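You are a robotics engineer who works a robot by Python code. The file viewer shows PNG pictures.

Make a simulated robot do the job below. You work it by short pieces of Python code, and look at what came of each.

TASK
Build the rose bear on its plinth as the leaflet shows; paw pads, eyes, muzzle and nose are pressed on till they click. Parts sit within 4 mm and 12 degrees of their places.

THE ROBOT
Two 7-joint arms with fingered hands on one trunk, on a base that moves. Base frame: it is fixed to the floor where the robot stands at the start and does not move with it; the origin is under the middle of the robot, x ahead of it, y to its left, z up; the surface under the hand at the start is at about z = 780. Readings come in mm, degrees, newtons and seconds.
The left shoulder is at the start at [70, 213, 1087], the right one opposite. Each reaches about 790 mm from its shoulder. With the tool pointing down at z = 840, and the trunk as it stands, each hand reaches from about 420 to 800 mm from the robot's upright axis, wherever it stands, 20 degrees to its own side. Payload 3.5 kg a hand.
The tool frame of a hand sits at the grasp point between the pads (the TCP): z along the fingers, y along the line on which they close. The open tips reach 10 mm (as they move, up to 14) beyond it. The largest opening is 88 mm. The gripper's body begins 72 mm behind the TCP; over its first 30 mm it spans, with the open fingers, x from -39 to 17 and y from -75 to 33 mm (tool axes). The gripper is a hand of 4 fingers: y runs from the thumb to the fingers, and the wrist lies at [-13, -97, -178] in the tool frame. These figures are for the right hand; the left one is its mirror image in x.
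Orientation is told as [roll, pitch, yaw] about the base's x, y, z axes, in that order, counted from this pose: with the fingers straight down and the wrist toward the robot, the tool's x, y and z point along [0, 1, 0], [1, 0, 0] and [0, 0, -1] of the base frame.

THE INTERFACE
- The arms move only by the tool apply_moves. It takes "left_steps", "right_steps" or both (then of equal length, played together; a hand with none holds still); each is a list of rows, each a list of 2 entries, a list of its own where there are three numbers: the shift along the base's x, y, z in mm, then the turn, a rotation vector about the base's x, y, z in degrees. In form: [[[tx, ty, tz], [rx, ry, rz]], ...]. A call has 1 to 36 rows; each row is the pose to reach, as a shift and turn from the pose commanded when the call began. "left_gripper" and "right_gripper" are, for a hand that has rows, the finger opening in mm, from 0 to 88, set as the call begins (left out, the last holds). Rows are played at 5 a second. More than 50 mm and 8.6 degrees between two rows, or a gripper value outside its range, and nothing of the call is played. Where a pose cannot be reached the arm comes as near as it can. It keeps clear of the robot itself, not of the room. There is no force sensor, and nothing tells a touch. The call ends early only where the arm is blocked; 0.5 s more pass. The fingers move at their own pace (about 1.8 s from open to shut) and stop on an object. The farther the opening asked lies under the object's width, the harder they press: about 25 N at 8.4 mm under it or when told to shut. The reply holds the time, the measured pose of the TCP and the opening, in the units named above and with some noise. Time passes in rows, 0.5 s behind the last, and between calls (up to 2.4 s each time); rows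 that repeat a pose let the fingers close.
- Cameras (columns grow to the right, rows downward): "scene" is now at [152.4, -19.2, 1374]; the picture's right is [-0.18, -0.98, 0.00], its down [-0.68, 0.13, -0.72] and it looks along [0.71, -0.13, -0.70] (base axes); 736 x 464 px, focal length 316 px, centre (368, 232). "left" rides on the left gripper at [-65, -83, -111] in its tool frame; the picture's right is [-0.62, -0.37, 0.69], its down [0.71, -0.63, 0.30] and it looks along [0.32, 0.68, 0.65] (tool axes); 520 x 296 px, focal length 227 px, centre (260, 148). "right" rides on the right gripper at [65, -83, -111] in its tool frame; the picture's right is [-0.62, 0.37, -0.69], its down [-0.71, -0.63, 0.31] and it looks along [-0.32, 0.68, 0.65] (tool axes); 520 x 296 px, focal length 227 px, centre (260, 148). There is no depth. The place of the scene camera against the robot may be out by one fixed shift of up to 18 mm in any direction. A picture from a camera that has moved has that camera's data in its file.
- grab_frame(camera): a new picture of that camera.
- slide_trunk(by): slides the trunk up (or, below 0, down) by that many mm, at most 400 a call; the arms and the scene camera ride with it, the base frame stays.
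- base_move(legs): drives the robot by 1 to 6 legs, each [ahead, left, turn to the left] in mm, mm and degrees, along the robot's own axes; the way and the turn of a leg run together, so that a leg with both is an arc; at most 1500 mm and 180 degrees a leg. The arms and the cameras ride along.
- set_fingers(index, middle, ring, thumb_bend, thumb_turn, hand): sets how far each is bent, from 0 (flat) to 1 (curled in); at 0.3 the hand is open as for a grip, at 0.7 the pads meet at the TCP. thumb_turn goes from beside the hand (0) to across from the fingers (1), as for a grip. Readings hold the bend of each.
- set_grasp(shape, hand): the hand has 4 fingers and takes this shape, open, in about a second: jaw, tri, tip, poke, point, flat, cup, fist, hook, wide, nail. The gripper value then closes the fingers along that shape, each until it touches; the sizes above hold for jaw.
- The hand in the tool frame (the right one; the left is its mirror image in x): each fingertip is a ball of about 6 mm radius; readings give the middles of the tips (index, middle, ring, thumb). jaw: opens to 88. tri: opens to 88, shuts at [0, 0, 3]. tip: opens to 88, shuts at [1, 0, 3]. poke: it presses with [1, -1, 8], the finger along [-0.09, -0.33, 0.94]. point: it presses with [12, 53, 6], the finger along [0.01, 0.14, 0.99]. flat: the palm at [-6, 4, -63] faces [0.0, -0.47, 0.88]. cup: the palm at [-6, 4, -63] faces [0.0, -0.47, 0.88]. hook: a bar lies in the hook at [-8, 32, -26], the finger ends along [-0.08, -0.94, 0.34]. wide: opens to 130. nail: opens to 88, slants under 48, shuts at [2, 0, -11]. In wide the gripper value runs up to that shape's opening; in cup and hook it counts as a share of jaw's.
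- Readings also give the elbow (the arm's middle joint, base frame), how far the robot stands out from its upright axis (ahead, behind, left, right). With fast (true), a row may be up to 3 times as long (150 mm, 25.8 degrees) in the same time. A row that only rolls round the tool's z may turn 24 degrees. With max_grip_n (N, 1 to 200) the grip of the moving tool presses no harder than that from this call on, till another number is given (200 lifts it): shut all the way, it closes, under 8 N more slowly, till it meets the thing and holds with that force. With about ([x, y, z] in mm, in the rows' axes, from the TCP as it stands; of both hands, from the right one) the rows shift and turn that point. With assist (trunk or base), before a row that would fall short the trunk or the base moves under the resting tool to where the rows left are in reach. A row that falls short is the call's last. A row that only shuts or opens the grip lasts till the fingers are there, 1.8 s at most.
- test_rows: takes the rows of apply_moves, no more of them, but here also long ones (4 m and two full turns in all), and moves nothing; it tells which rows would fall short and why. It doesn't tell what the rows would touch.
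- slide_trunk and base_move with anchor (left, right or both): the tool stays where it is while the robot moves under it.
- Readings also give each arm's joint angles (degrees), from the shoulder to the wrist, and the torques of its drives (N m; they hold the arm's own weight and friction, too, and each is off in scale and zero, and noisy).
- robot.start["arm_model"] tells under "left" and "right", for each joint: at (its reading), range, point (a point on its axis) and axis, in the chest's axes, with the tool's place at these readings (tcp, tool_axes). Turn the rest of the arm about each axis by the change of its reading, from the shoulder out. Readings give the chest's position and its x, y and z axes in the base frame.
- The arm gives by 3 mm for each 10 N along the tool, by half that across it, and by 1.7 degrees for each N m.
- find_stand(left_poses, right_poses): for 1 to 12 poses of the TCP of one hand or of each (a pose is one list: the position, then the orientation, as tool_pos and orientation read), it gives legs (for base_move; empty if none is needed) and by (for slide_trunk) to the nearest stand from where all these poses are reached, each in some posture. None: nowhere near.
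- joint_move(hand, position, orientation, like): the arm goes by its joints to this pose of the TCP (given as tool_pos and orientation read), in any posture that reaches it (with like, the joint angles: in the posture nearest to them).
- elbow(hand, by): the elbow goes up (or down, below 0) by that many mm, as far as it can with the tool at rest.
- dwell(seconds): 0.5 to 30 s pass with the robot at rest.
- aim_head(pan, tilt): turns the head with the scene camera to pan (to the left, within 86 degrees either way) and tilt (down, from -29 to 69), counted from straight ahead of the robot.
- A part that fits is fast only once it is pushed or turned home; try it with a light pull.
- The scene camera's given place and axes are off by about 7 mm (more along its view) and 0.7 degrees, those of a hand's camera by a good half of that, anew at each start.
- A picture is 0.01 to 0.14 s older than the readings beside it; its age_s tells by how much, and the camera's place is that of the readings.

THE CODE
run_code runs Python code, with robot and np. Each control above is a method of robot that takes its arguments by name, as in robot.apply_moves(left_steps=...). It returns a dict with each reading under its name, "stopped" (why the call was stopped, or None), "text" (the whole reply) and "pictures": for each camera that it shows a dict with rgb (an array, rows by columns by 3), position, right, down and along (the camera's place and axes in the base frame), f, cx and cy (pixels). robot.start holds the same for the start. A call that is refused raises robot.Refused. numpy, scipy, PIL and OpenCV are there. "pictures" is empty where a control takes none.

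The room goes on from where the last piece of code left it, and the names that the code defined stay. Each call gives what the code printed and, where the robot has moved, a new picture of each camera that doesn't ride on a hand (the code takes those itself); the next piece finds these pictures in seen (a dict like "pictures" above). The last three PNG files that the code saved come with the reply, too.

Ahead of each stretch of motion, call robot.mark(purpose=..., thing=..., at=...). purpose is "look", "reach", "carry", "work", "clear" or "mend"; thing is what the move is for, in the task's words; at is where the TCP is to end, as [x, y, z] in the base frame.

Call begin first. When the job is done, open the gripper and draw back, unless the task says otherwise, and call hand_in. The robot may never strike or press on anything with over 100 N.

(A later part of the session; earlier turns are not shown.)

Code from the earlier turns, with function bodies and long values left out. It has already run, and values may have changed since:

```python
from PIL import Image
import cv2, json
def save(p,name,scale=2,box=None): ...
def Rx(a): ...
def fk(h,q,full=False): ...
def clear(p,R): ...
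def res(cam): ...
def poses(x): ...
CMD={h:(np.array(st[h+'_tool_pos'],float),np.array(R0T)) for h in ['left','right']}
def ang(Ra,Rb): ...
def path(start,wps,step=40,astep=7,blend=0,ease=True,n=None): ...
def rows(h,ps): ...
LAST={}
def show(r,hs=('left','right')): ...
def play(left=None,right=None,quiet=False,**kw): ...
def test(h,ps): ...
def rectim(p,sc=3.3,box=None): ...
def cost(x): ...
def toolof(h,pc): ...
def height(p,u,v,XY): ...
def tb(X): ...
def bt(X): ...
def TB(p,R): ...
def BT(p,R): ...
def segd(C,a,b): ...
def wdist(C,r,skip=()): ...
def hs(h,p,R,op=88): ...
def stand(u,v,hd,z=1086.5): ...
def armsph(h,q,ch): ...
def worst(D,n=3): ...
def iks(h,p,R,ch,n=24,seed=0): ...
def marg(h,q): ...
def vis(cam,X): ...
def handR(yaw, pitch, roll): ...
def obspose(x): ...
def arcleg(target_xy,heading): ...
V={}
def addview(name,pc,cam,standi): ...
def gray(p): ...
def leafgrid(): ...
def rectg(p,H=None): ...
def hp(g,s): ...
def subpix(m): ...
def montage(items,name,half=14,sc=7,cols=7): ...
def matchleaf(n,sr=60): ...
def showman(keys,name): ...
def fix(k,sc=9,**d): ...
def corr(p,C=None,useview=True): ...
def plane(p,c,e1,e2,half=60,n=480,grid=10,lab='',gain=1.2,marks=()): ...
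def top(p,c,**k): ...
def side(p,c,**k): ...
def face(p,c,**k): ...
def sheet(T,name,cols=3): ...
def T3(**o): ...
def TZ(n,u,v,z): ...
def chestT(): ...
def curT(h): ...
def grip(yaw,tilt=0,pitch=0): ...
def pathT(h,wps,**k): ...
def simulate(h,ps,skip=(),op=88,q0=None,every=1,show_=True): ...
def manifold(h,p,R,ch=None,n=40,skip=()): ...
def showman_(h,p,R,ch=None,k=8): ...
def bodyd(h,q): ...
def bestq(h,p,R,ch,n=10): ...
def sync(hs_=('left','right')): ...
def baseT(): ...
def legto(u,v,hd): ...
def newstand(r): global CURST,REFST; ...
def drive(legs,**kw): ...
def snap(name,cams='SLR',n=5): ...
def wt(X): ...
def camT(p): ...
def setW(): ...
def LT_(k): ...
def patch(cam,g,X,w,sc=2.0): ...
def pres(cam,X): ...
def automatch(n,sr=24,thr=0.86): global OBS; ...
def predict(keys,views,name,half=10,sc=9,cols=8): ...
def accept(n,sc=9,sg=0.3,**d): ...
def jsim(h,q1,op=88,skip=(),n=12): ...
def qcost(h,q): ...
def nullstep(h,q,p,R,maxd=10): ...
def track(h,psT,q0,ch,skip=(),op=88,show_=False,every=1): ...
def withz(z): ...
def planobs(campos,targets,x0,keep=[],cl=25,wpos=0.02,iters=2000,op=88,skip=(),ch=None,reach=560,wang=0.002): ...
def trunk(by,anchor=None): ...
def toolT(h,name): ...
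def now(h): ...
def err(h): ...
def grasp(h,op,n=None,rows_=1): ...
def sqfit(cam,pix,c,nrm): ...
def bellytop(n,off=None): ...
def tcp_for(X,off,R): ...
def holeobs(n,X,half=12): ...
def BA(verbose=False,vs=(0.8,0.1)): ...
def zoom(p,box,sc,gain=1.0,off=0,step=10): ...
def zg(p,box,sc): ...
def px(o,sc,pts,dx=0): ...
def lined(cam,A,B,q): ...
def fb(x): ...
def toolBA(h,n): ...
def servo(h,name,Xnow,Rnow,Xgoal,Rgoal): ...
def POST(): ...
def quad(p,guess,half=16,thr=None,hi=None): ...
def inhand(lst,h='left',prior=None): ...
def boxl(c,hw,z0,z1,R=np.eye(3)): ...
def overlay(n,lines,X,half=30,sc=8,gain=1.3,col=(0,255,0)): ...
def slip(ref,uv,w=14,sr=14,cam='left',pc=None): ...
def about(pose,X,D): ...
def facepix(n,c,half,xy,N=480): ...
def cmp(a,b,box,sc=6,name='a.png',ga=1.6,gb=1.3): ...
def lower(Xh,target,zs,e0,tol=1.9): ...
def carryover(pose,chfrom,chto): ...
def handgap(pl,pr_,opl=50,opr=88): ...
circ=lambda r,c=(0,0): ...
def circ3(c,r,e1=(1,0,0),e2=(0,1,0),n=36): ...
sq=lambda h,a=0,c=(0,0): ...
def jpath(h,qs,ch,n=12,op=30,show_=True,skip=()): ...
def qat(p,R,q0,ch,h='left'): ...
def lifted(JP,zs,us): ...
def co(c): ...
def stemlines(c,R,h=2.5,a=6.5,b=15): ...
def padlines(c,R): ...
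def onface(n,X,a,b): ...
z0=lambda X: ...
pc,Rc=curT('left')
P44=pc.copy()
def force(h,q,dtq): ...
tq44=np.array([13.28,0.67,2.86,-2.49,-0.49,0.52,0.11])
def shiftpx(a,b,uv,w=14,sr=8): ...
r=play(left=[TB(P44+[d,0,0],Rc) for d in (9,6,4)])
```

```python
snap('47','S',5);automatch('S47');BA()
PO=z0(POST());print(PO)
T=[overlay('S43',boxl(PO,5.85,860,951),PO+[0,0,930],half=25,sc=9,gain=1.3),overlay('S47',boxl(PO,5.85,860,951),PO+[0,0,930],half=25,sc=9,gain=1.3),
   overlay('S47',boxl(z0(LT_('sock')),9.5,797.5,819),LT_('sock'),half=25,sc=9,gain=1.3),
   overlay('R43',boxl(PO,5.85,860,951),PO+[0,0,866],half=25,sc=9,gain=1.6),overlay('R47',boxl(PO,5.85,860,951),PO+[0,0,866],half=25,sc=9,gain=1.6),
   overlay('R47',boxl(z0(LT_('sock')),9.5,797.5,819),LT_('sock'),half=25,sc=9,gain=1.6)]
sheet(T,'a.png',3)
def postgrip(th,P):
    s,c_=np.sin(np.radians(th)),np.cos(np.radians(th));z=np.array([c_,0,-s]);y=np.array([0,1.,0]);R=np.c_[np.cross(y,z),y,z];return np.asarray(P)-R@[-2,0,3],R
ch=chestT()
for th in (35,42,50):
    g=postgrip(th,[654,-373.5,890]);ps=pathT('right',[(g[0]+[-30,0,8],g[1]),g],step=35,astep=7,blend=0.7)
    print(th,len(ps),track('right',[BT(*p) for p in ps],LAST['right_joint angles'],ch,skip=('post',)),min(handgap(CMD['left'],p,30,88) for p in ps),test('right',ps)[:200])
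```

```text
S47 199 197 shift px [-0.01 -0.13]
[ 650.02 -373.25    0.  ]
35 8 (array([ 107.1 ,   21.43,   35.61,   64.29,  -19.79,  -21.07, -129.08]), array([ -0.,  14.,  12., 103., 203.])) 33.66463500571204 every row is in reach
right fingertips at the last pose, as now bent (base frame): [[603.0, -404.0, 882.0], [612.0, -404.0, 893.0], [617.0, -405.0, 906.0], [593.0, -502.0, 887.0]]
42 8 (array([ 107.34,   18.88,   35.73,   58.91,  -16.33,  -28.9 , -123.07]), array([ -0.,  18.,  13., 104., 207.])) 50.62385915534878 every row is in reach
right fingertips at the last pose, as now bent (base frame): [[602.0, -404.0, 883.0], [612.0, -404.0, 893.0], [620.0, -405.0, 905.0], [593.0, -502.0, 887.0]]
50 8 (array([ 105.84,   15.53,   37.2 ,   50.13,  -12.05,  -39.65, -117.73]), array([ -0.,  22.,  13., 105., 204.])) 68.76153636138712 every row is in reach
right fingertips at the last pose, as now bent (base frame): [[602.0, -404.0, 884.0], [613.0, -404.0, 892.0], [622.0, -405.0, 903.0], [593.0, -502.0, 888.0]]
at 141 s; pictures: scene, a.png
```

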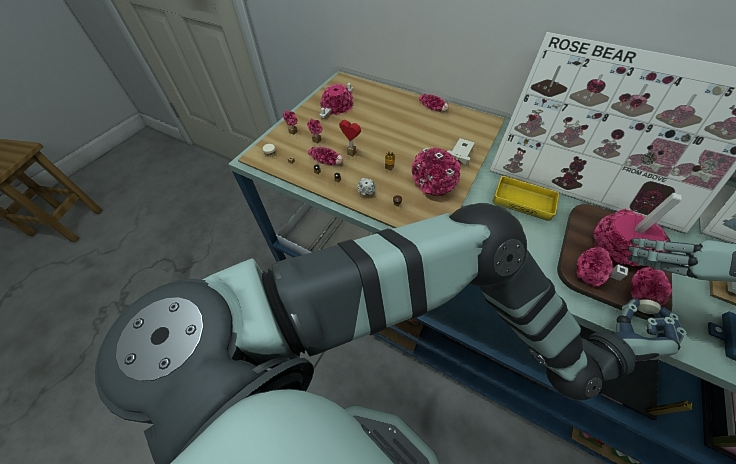

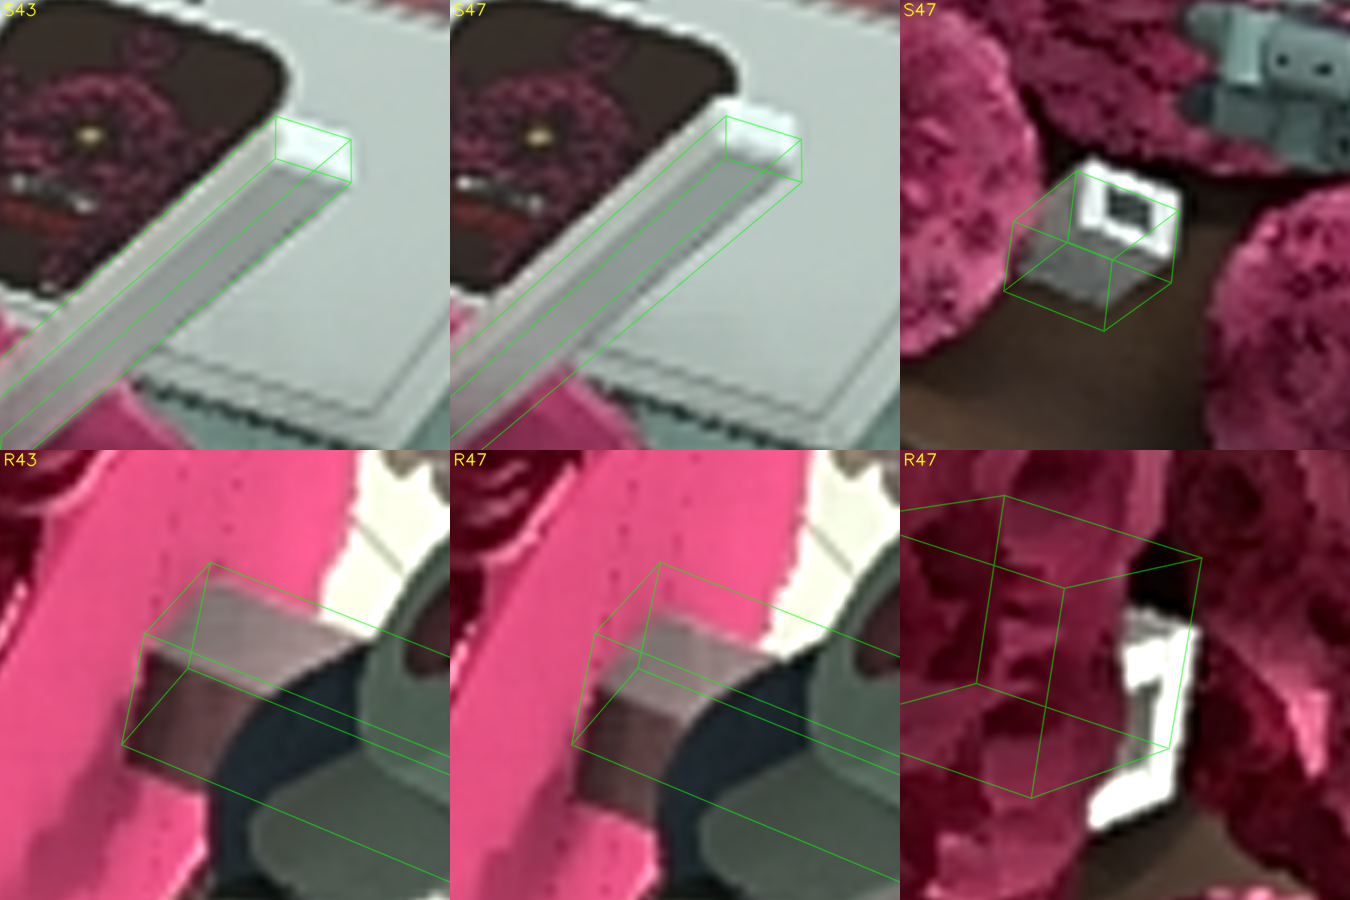

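```python
g=postgrip(42,[655.5,-371.7,890]);ps=pathT('right',[(g[0]+[-30,0,8],g[1]),g],step=35,astep=7,blend=0.7)
robot.mark(purpose='reach',thing='post of the plinth (to steady it)',at=ps[-1][0].round().tolist())
r=play(right=ps,right_gripper=44);err('right');err('left')
snap('48','SLR',4);automatch('S48');automatch('R48');BA()
p,R=toolBA('right','R48');print(p,r['right_fingertips']);print([(p+R@t).round(1) for t in np.array(r['right_fingertips'])])
PO=np.array([654.5,-371.5,0])
Image.fromarray(overlay('R48',boxl(PO,5.85,860,951),PO+[0,0,890],half=70,sc=6,gain=1.6)).save('a.png');save(V['R48'],'b.png',2.5)
```

```text
right pos [ 599.2 -451.1  888.2] rpy [-47.9, -0.3, 83.1] err [ 0.19 -2.35 -2.32] [0.31 0.06 0.25] open 43.0 
  q [108.7, 7.5, 5.3, 50.6, -46.6, -19.5, -95.2] elb [210.6, -486.7, 1129.4] tq [15.05, -0.2, 1.75, -4.59, -0.76, 0.54, 0.04]
  t 144.4 chest [-36.4, -133.1, 1063.9] base [-38.1, -130.6, -20.0]
right at [ 653.03 -374.76  890.14] err [ 1.1  -3.06 -0.38] [ 0.28 -0.14  0.17]
left at [ 524.82 -419.    813.6 ] err [ 1.13  0.25 -4.  ] [-0.26  0.09 -0.39]
S48 193 192 shift px [ 0.02 -0.11]
R48 30 29 shift px [-0.48  1.03]
[ 652.49 -373.82  890.22] [[5.9, 28.1, 3.0], [-9.3, 27.7, 3.5], [-22.2, 27.9, 0.1], [-0.3, -27.1, 2.2]]
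[array([ 650.7, -345.7,  883.9]), array([ 661.2, -346.1,  894.9]), array([ 667.3, -345.9,  906.8]), array([ 654.4, -400.9,  888.9])]
at 144 s; pictures: scene, a.png, b.png
```

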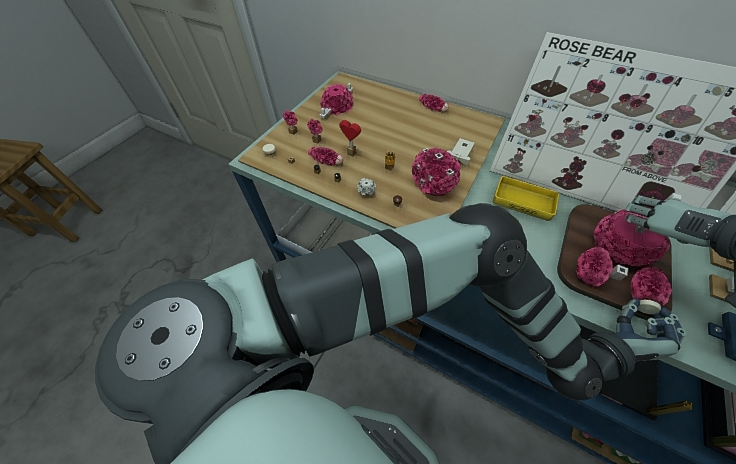

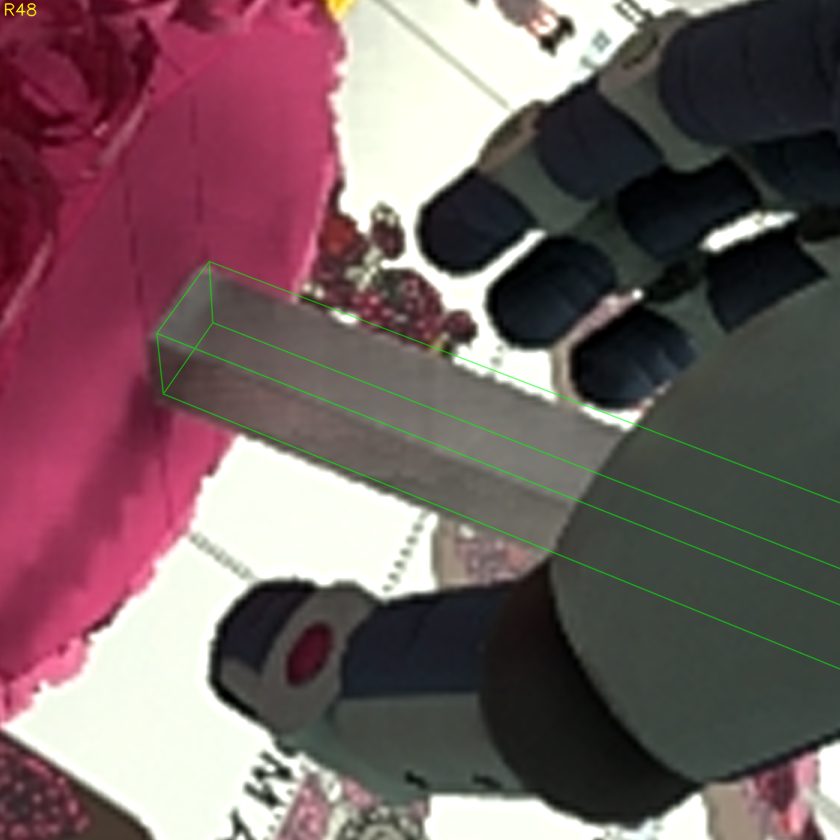

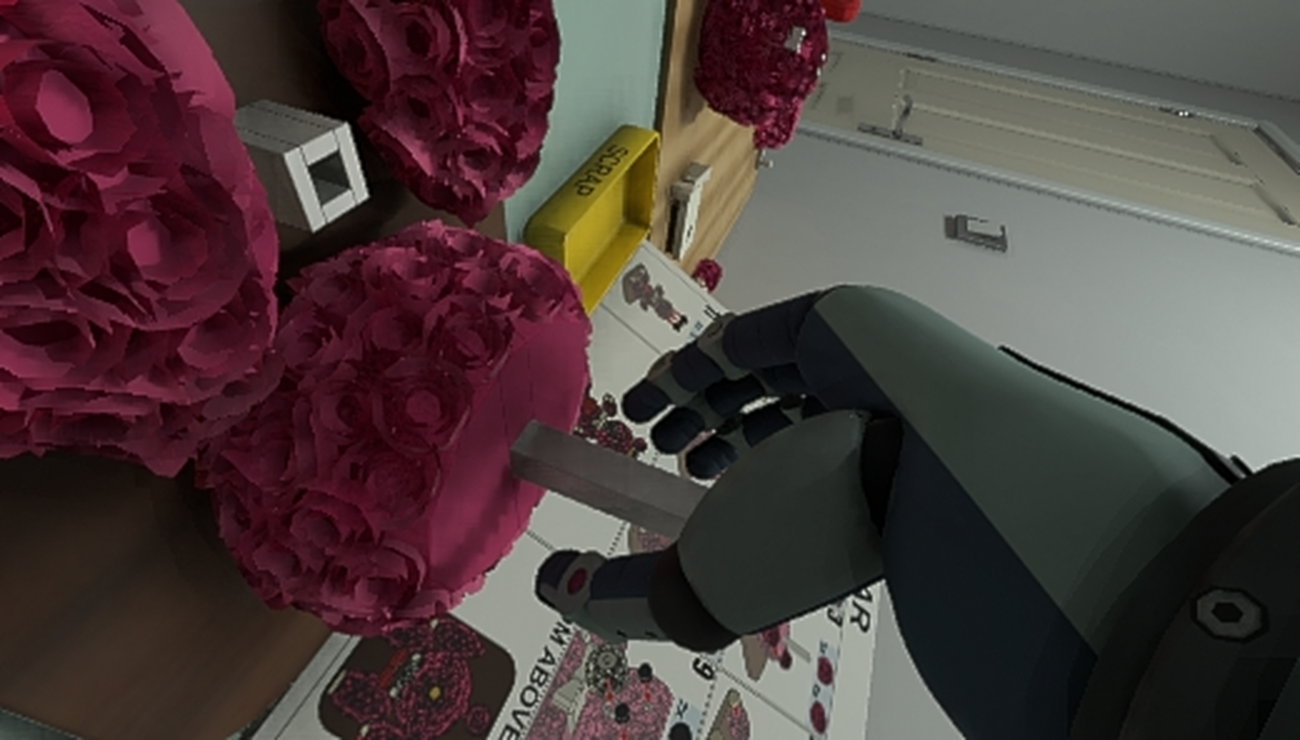

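```python
pr,Rr=curT('right')
robot.mark(purpose='work',thing='post of the plinth (steady it)',at=tb(pr).round().tolist())
r=play(right=[TB(pr+[-0.7,1.3,0],Rr)]*4,right_gripper=0,max_grip_n=25);print(r['right_fingertips']);err('right');err('left')
snap('49','LR',3)
tqR0=np.array(r['right_joint torques']);tqL0=np.array(r['left_joint torques']);print(r['left_opening'],tqL0)
for nm,uv in dict(sock=(130,70),belly=(150,170),tray=(240,85),legR=(50,80)).items(): print(nm,shiftpx('R48','R49',uv))
sheet([zoom(V[n],(170,120,330,280),4,1.6) for n in ('R48','R49')]+[zoom(V['L49'],(200,120,360,280),4,2.0)],'a.png',3)
```

```text
right pos [ 600.  -450.9  889. ] rpy [-47.9, -0.3, 83.1] err [ 1.52 -3.53 -1.52] [0.31 0.06 0.25] open 16.8 
  q [109.0, 7.3, 5.2, 51.1, -46.5, -19.2, -95.2] elb [213.3, -481.3, 1131.2] tq [15.49, -0.54, 1.66, -4.47, -0.67, 0.61, 0.01]
  t 145.6 chest [-36.4, -133.1, 1063.9] base [-38.1, -130.6, -20.0]
[[4.9, 13.2, 3.6], [-9.2, 14.1, 2.7], [-23.3, 12.7, -0.2], [-0.5, -16.1, 2.1]]
right at [ 651.9  -372.31  889.73] err [ 0.65 -2.08 -0.79] [ 0.28 -0.14  0.3 ]
left at [ 524.73 -418.85  813.61] err [ 1.02  0.23 -3.99] [-0.26  0.09 -0.39]
25.2 [13.19  0.44  3.   -2.46 -0.67  0.53  0.08]
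sock (array([-2.66,  2.54], dtype=float32), 0.95)
belly (array([-2.48,  3.73], dtype=float32), 0.64)
tray (array([-0.69,  1.08], dtype=float32), 0.97)
legR (array([-6.69,  4.75], dtype=float32), 0.86)
at 146 s; pictures: scene, a.png
```

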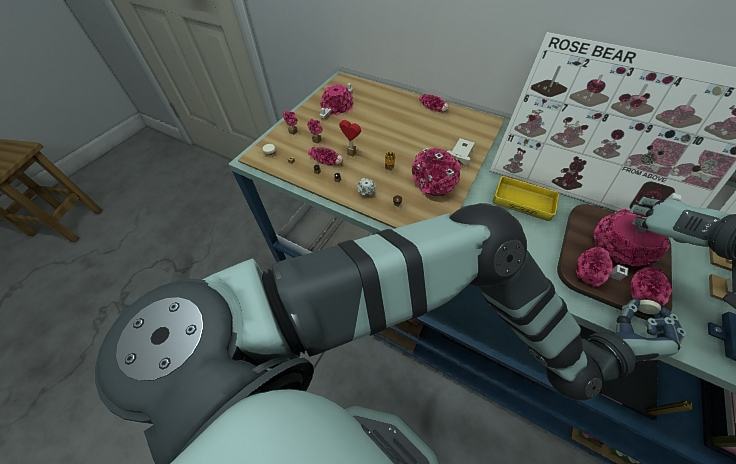

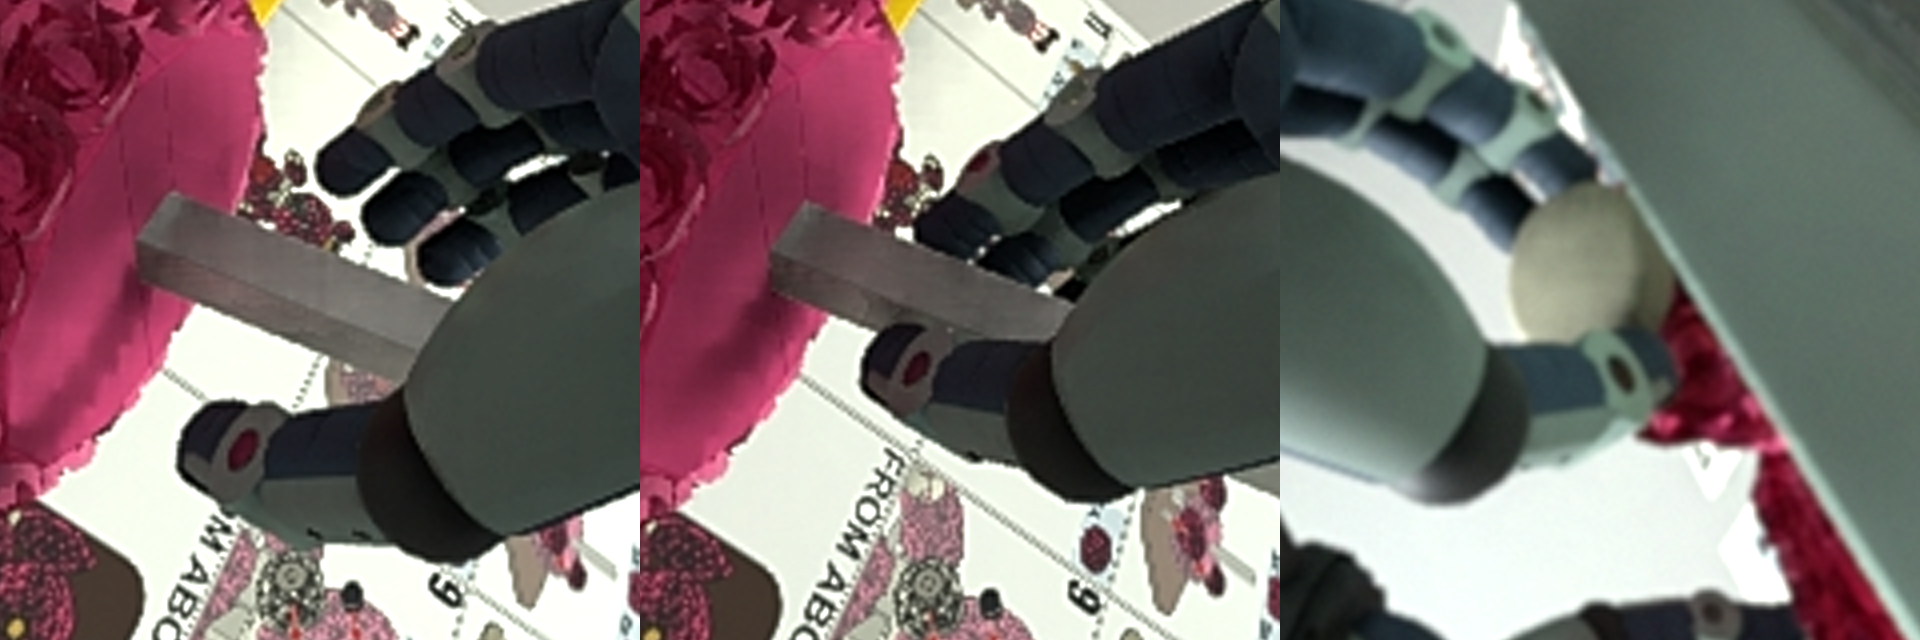

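```python
robot.mark(purpose='work',thing='paw pad',at=tb(P44+[12,0,0]).round().tolist())
snap('50','LR',3)
r=play(left=[TB(P44+[d,0,0.5],Rc) for d in (8,11.5,14.5,17)]);err('left');err('right');print(r['right_fingertips'],r['right_opening'])
print('F',force('left',r['left_joint angles'],np.array(r['left_joint torques'])-tqL0),force('right',r['right_joint angles'],np.array(r['right_joint torques'])-tqR0))
snap('51','LR',4);slip('L43',(262,188),w=10)
for nm,uv in dict(sock=(130,70),belly=(150,170),tray=(240,85),legR=(50,80),legL=(175,35)).items(): print(nm,shiftpx('R50','R51',uv,sr=12))
sheet([zoom(V[n],(220,140,340,260),5,2.2) for n in ('L46','L50','L51')],'a.png',3);save(V['R51'],'b.png',2)
```

```text
left pos [ 475.6 -482.8  815.9] rpy [89.8, -0.5, -97.9] err [-3.03 -1.08 -2.2 ] [-0.47  0.26 -0.75] open 25.5 
  q [91.4, -20.6, 33.8, 70.9, -8.1, 67.6, -130.4] elb [313.7, -156.2, 1044.7] tq [14.5, 4.54, 1.66, -4.76, 0.05, 1.18, 0.04]
  t 147.1 chest [-36.4, -133.2, 1063.9] base [-38.1, -130.6, -20.0]
left at [ 533.82 -419.82  815.55] err [-2.79 -0.58 -2.55] [-0.33  0.12 -0.72]
right at [ 653.7  -370.85  889.63] err [ 2.45 -0.62 -0.89] [ 0.31 -0.07  0.38]
[[4.8, 7.9, 4.0], [-10.3, 9.1, 3.6], [-23.5, 1.4, -0.1], [0.9, -10.1, 2.1]] 3.6
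F (array([ 7.52,  1.22, -0.64]), array([ 0.08, -0.02, -0.11,  0.06, -0.04, -0.07, -0.01])) (array([-3.24, -1.21,  0.68]), array([ 0.06,  0.07,  0.09,  0.25,  0.09,  0.23, -0.08]))
slip px [-0.33 -0.02] 0.96
sock (array([0.07, 0.97], dtype=float32), 0.99)
belly (array([0.84, 1.2 ], dtype=float32), 0.74)
tray (array([ 0. , -0.5], dtype=float32), 0.93)
legR (array([3.22, 6.28], dtype=float32), 0.82)
legL (array([-0.08,  0.3 ], dtype=float32), 0.9)
at 147 s; pictures: scene, a.png, b.png
```

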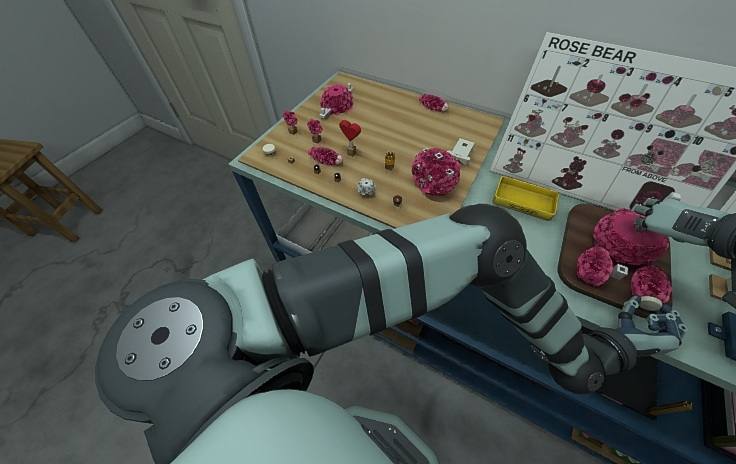

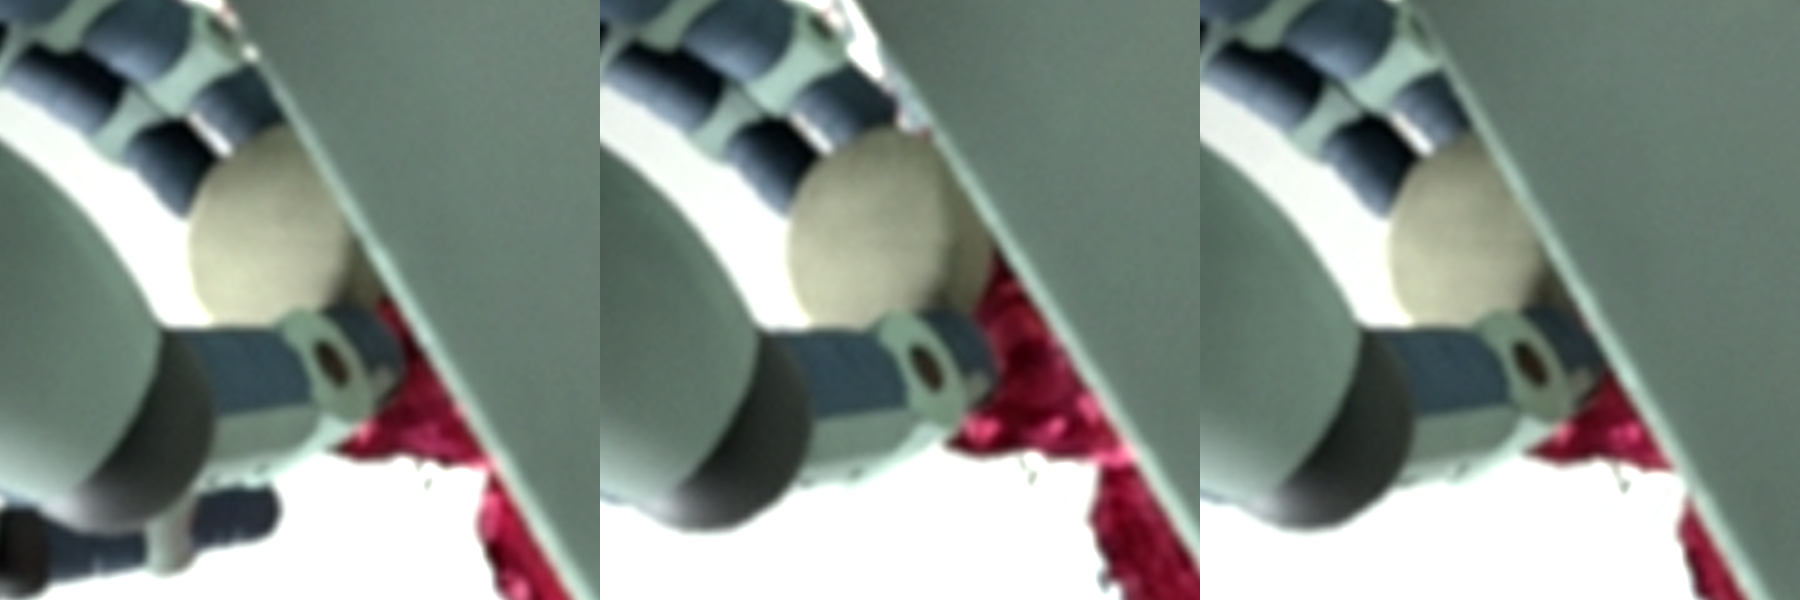

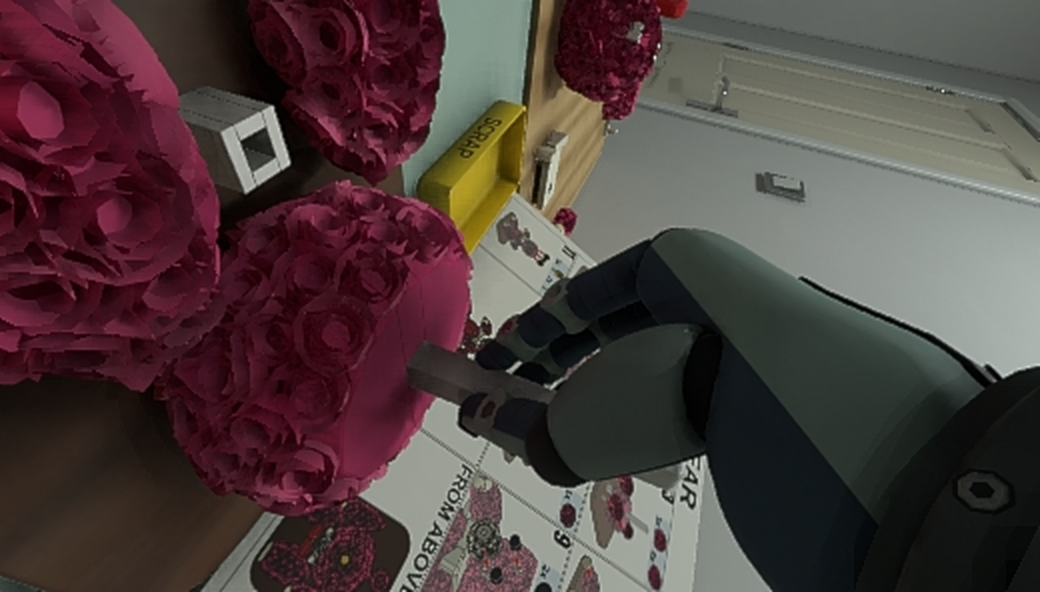

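```python
pr,Rr=curT('right');PR0=pr.copy()
r=play(left=[TB(P44+[d,0,0.5],Rc) for d in (18.5,20)],right=[TB(pr+[d,0,0],Rr) for d in (-4,-8)]);err('left');err('right');print(r['right_fingertips'],r['left_fingertips'])
print('F',force('left',r['left_joint angles'],np.array(r['left_joint torques'])-tqL0),force('right',r['right_joint angles'],np.array(r['right_joint torques'])-tqR0))
snap('52','LR',4);slip('L43',(262,188),w=10)
for nm,uv in dict(sock=(130,70),belly=(150,170),tray=(240,85),legR=(50,80),legL=(175,35)).items(): print(nm,shiftpx('R50','R52',uv,sr=12))
print(shiftpx('L51','L52',(308,224),w=6,sr=5))
sheet([zoom(V[n],(220,140,340,260),5,2.2) for n in ('L46','L51','L52')],'a.png',3)
```

```text
left pos [ 475.3 -484.2  816.7] rpy [89.8, -0.5, -98.0] err [-6.31 -2.11 -1.4 ] [-0.47  0.26 -0.85] open 25.5 
  q [91.3, -20.8, 33.6, 70.6, -8.1, 67.4, -130.3] elb [312.8, -159.5, 1043.9] tq [15.19, 7.74, 0.38, -6.82, 0.53, 1.41, 0.05]
right pos [ 596.4 -445.6  890.2] rpy [-48.4, -0.2, 83.0] err [ 5.86  0.77 -0.32] [ 0.15 -0.42  0.15] open 4.0 
  q [110.7, 7.0, 4.3, 54.2, -46.6, -17.2, -96.0] elb [210.3, -482.2, 1140.8] tq [13.15, 2.09, -1.63, -1.41, -0.15, -1.37, 0.35]
  t 147.9 chest [-36.1, -132.7, 1062.7] base [-38.1, -130.6, -20.0]
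left at [ 533.27 -420.11  815.43] err [-6.34 -0.88 -2.67] [-0.42  0.15 -0.85]
right at [ 648.9  -368.12  891.63] err [5.65 2.11 1.11] [ 0.26 -0.55  0.15]
[[4.8, 7.9, 4.0], [-10.3, 9.1, 3.6], [-23.7, 2.4, 1.1], [-1.0, -9.4, 2.1]] [[-8.1, 18.1, 3.1], [6.8, 17.8, 1.9], [20.5, -2.9, -54.9], [-0.8, -19.3, 2.6]]
F (array([15.59, -0.13, -2.93]), array([ 0.18,  0.03, -0.07,  0.18,  0.05, -0.22, -0.  ])) (array([-13.38,  -5.47,  -0.88]), array([-0.22,  0.25,  0.28, -0.17, -0.2 , -0.05, -0.04]))
slip px [-0.5  -0.27] 0.91
sock (array([-2.08,  6.68], dtype=float32), 0.94)
belly (array([0.85, 5.9 ], dtype=float32), 0.7)
tray (array([-2.83,  2.9 ], dtype=float32), 0.96)
legR (array([ 6.42, -1.94], dtype=float32), 0.2)
legL (array([-4.04,  3.97], dtype=float32), 0.77)
(array([-0.02,  0.11], dtype=float32), 0.93)
at 148 s; pictures: scene, a.png
```

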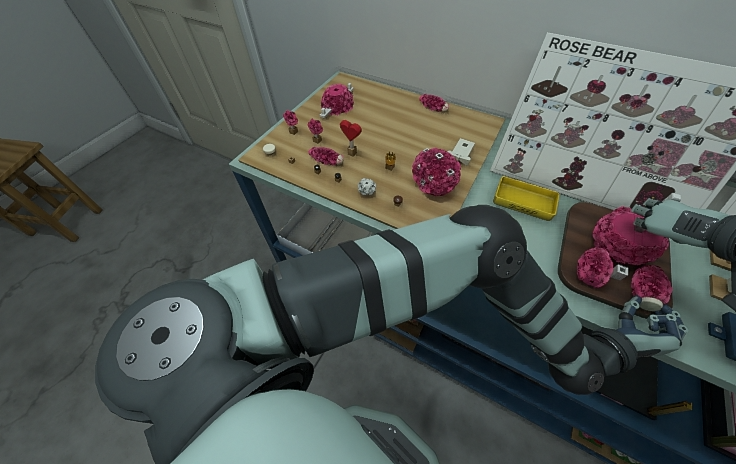

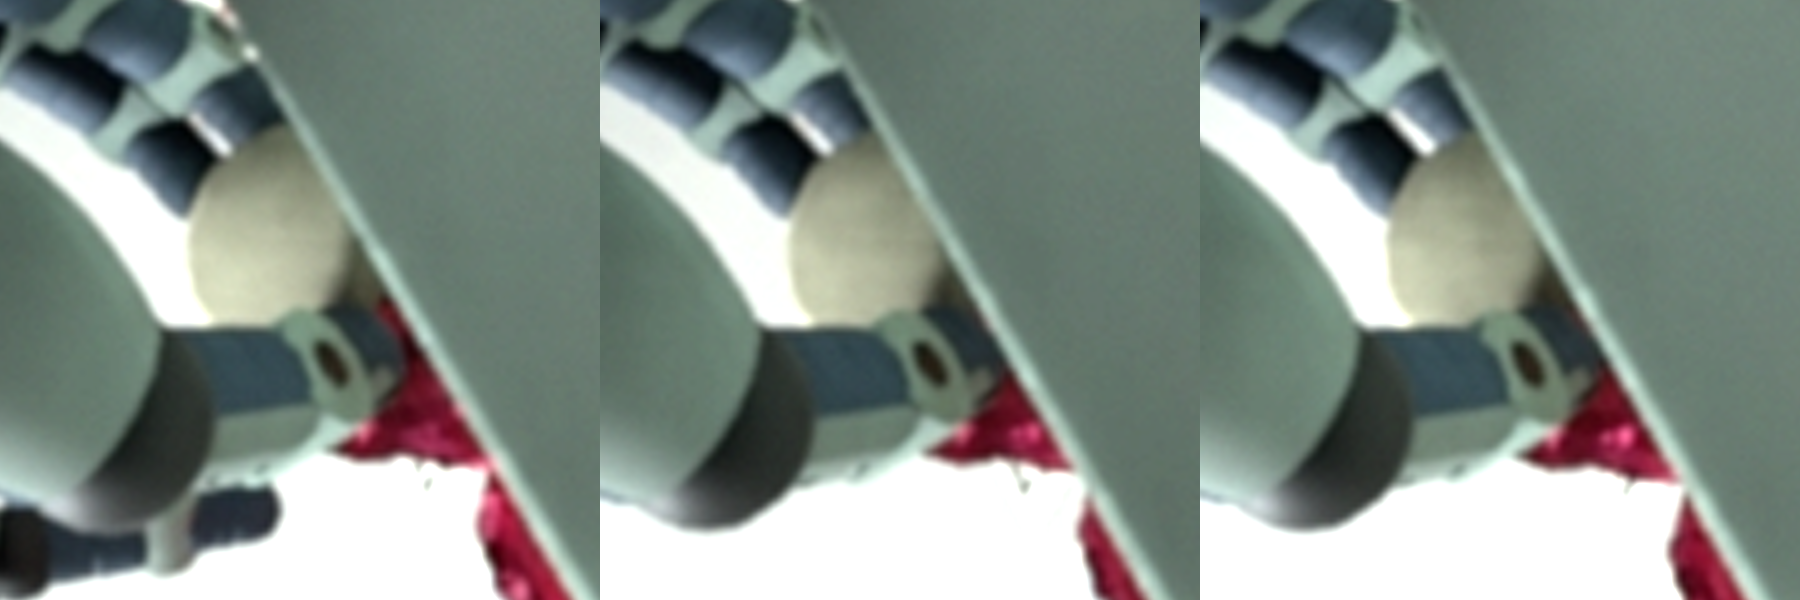

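```python
r=play(left=[TB(P44+[d,0,0.5],Rc) for d in (16,11,7,5)],right=[TB(PR0+[d,0,0],Rr) for d in (-5,-2,-1,-1)]);err('left');err('right');print(r['right_fingertips'],r['left_fingertips'])
print('F',force('left',r['left_joint angles'],np.array(r['left_joint torques'])-tqL0),force('right',r['right_joint angles'],np.array(r['right_joint torques'])-tqR0))
snap('53','LRS',4);slip('L43',(262,188),w=10)
for nm,uv in dict(sock=(130,70),belly=(150,170),tray=(240,85),legR=(50,80),legL=(175,35)).items(): print(nm,shiftpx('R50','R53',uv,sr=12))
sheet([zoom(V[n],(220,140,340,260),5,2.2) for n in ('L50','L52','L53')],'a.png',3)
```

```text
left pos [ 469.2 -480.2  816.7] rpy [90.1, -0.5, -97.6] err [ 2.48  0.03 -1.4 ] [-0.51 -0.04 -0.45] open 24.8 
  q [91.7, -20.8, 34.3, 72.6, -7.3, 69.5, -130.3] elb [312.8, -159.8, 1047.7] tq [12.76, 0.06, 2.97, -2.6, -0.6, 0.53, 0.08]
right pos [ 599.8 -447.9  887. ] rpy [-47.7, -0.1, 82.8] err [ 2.32 -0.65 -3.52] [ 0.14  0.29 -0.05] open 4.0 
  q [109.5, 7.0, 4.8, 52.0, -46.3, -18.7, -95.1] elb [212.6, -484.0, 1135.3] tq [16.46, 0.6, 0.93, -4.88, -0.35, 0.67, -0.02]
  t 149.1 chest [-34.3, -133.6, 1063.1] base [-38.1, -130.7, -20.0]
left at [ 526.46 -418.72  815.76] err [ 1.86  0.51 -2.34] [-0.34  0.02 -0.33]
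right at [ 651.44 -370.5   889.89] err [ 1.2  -0.26 -0.63] [0.18 0.13 0.04]
[[4.8, 7.9, 4.0], [-10.3, 9.1, 3.6], [-23.3, 0.5, -1.4], [0.5, -10.3, 2.2]] [[-6.7, 18.2, 3.6], [7.1, 18.5, 3.6], [20.5, -2.9, -54.9], [-0.8, -19.3, 2.6]]
F (array([ 0.58, -1.22, -0.94]), array([ 0.14,  0.13,  0.06,  0.2 , -0.1 , -0.24,  0.04])) (array([-1.17, -2.19,  1.53]), array([-0.11,  0.14,  0.16, -0.07, -0.09, -0.01,  0.01]))
slip px [ 0.42 -0.68] 0.93
sock (array([-1.1 ,  1.82], dtype=float32), 0.97)
belly (array([0.47, 1.97], dtype=float32), 0.68)
tray (array([0.41, 0.92], dtype=float32), 0.94)
legR (array([-2.23,  7.28], dtype=float32), 0.87)
legL (array([-1.69,  0.06], dtype=float32), 0.79)
at 149 s; pictures: scene, a.png
```

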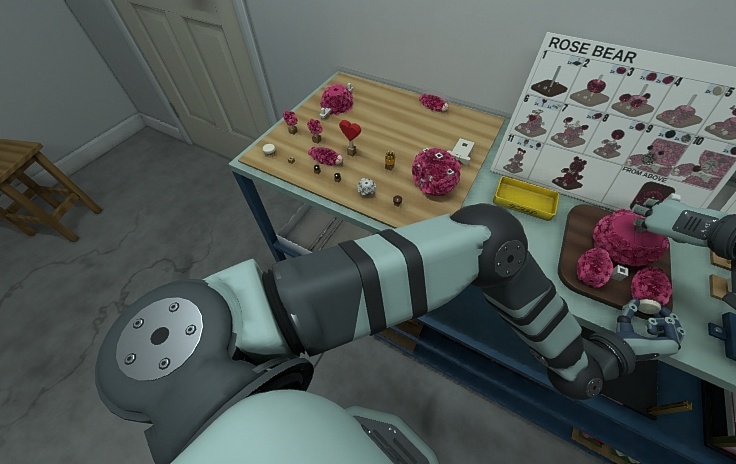

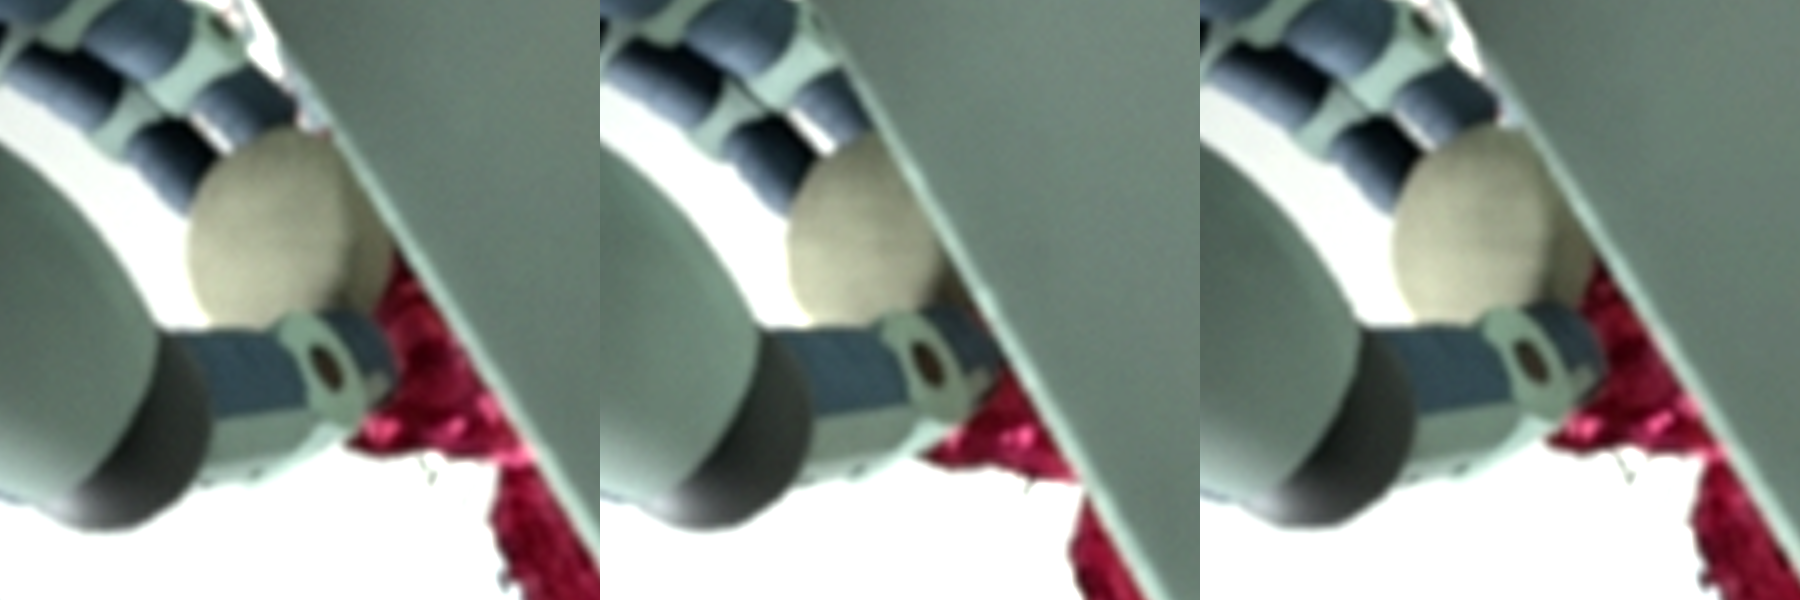

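```python
def gam(p,box,sc,g=0.5):
    t=zoom(p,box,sc).astype(np.float32)/255;return (np.clip(t*1.3,0,1)**g*255).astype(np.uint8)
sheet([gam(V[n],(70,70,180,135),8) for n in ('R43','R44','R45','R46')],'a.png',2)
print(shiftpx('R44','R46',(125,130),w=12,sr=16),shiftpx('R44','R45',(125,130),w=12,sr=16),shiftpx('R44','R47',(125,130),w=12,sr=16))
print(shiftpx('R44','R46',(146,86),w=9,sr=20),shiftpx('R44','R45',(146,86),w=9,sr=16),shiftpx('R44','R47',(146,86),w=9,sr=16),shiftpx('R44','R43',(146,86),w=9,sr=32))
```

```text
(array([-2.1, 11.5], dtype=float32), 0.71) (array([-0.77,  3.87], dtype=float32), 0.76) (array([-1.03,  8.2 ], dtype=float32), 0.81)
(array([-3.73, 15.49], dtype=float32), 0.73) (array([-1.8 ,  8.77], dtype=float32), 0.82) (array([-0.54,  6.66], dtype=float32), 0.88) (array([  5.53, -27.23], dtype=float32), 0.66)
at 149 s; pictures: a.png
```

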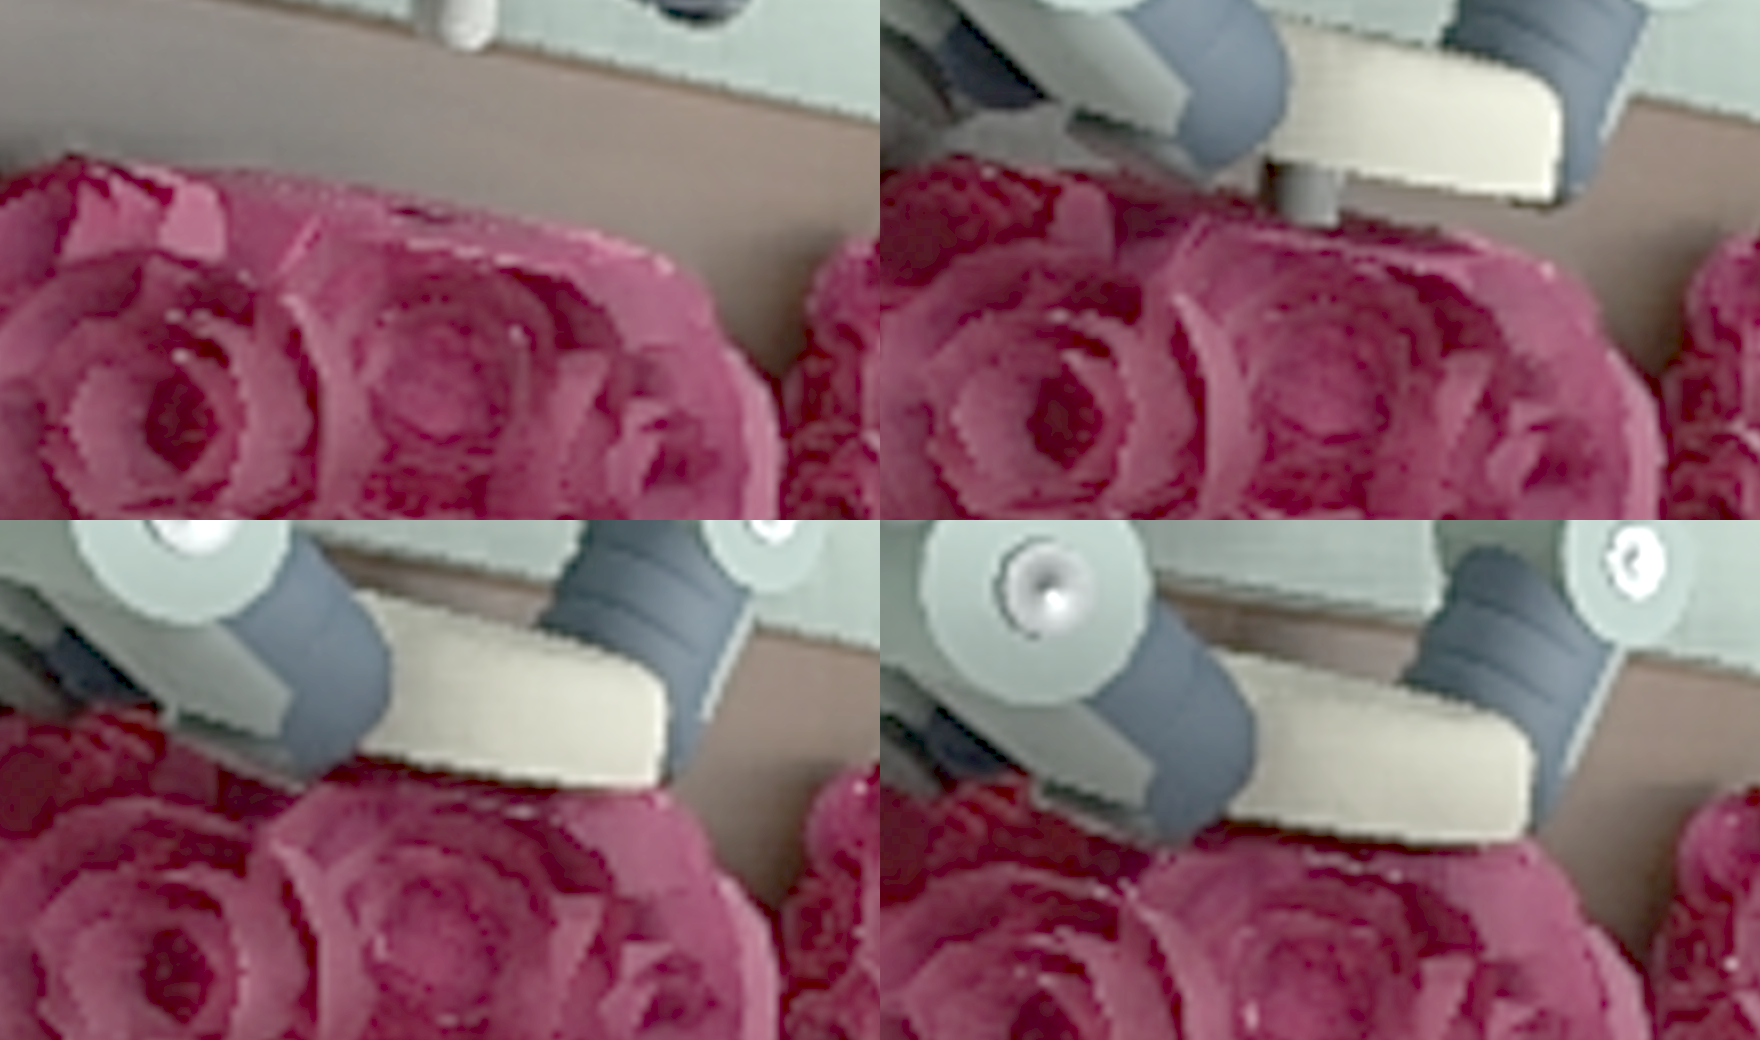

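```python
robot.mark(purpose='mend',thing='paw pad',at=tb(P44+[11,0,0.5]).round().tolist())
r=play(left=[TB(P44+[d,0,0.5],Rc) for d in (9,11.5)],quiet=True);err('left')
print('F',force('left',r['left_joint angles'],np.array(r['left_joint torques'])-tqL0)[0])
snap('54','L',3)
r=grasp('left',40)
r=play(left=[TB(P44+[d,0,0.5],Rc) for d in (4,-3,-6)],quiet=True);err('left')
snap('55','L',3)
sheet([zoom(V[n],(220,140,340,260),5,2.2) for n in ('L52','L54','L55')],'a.png',3)
```

```text
left at [ 530.12 -420.27  815.39] err [-0.98 -1.04 -2.71] [-0.21  0.16 -0.57]
F [ 5.39 -0.18 -1.46]
open 41.6 tips [[-6.4, 25.8, 2.3], [7.2, 26.1, 3.2], [21.2, -6.3, -46.6], [-0.2, -26.7, 2.0]] bend [0.52, 0.52, 0.95, 0.51, 1.0] t 151.9
left at [ 513.42 -418.98  816.99] err [-0.19  0.26 -1.11] [-0.33  0.05 -0.39]
at 153 s; pictures: scene, a.png
```

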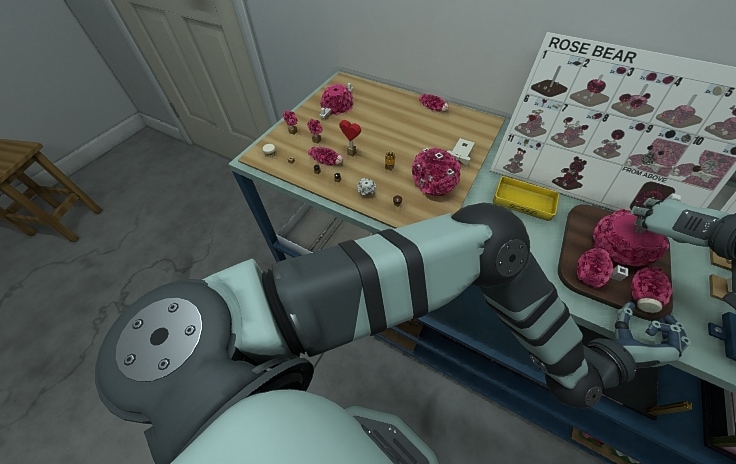

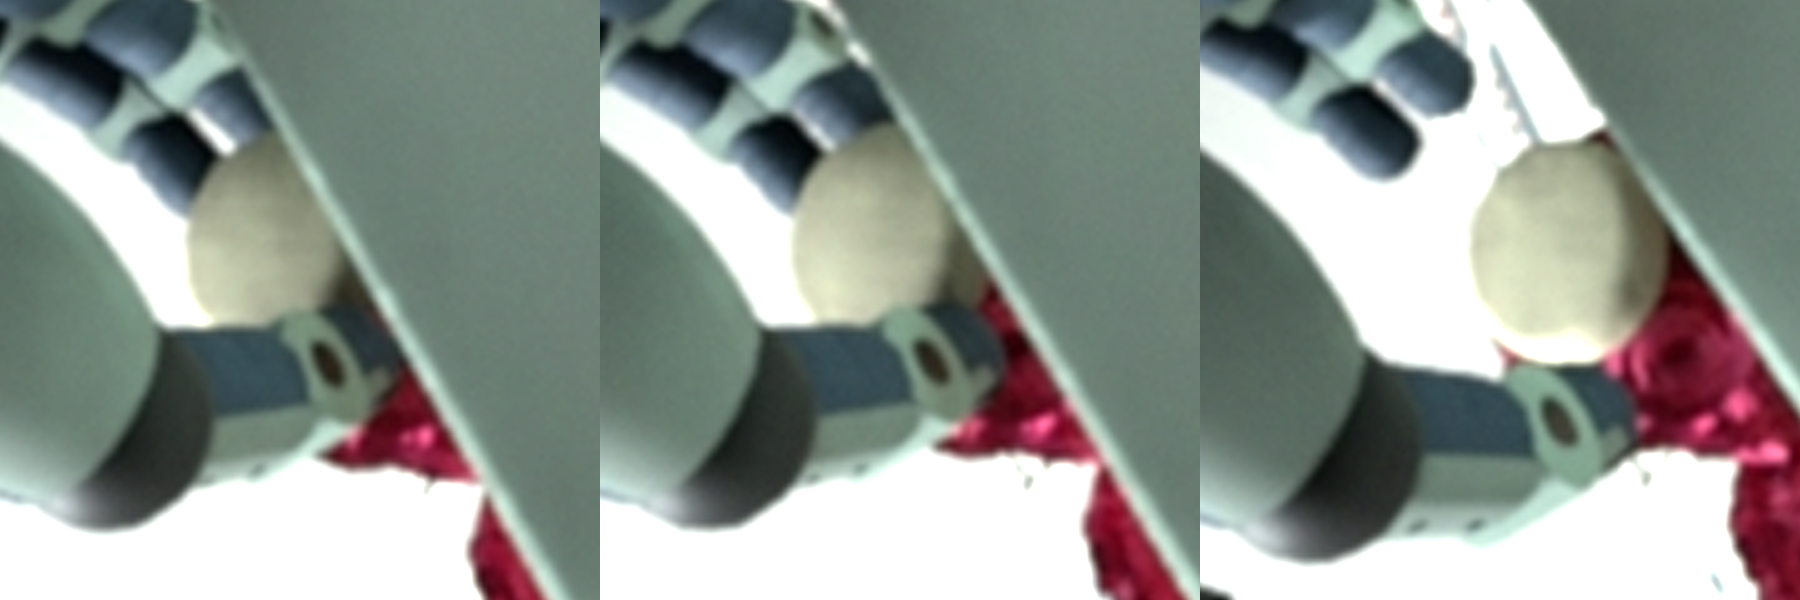

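```python
robot.mark(purpose='work',thing='paw pad',at=tb(P44+[4,0,0.5]).round().tolist())
r=grasp('left',2);snap('56','LR',3)
r=play(left=[TB(P44+[d,-0.5,0.3],Rc) for d in (-2,2,6,8)],right=[TB(PR0+[d,0,0],Rr) for d in (-1,-2,-5,-7)],quiet=True);err('left');err('right');print(r['left_fingertips'],r['right_fingertips'])
print('F',force('left',r['left_joint angles'],np.array(r['left_joint torques'])-tqL0)[0])
snap('57','LR',3)
sheet([zoom(V[n],(220,140,340,260),5,2.2) for n in ('L55','L56','L57')],'a.png',3)
```

```text
open 4.6 tips [[-7.1, 7.4, 3.0], [7.6, 6.2, 1.4], [21.2, -6.3, -46.6], [-0.2, -3.9, 1.3]] bend [0.7, 0.7, 0.96, 0.74, 1.0] t 155.3
left at [ 520.13 -420.73  815.9 ] err [-7.47 -0.99 -2.  ] [-0.42  0.37 -0.47]
right at [ 649.   -369.91  893.24] err [4.76 0.33 2.72] [ 0.16 -0.35 -0.08]
[[-7.1, 7.4, 3.0], [7.6, 7.0, 3.0], [21.8, -6.4, -46.4], [-0.1, -9.2, 3.0]] [[5.8, 7.3, 3.8], [-11.8, 8.9, 2.8], [-22.9, 0.5, -1.8], [0.0, -10.4, 2.2]]
F [13.17  0.18 -0.24]
at 157 s; pictures: scene, a.png
```

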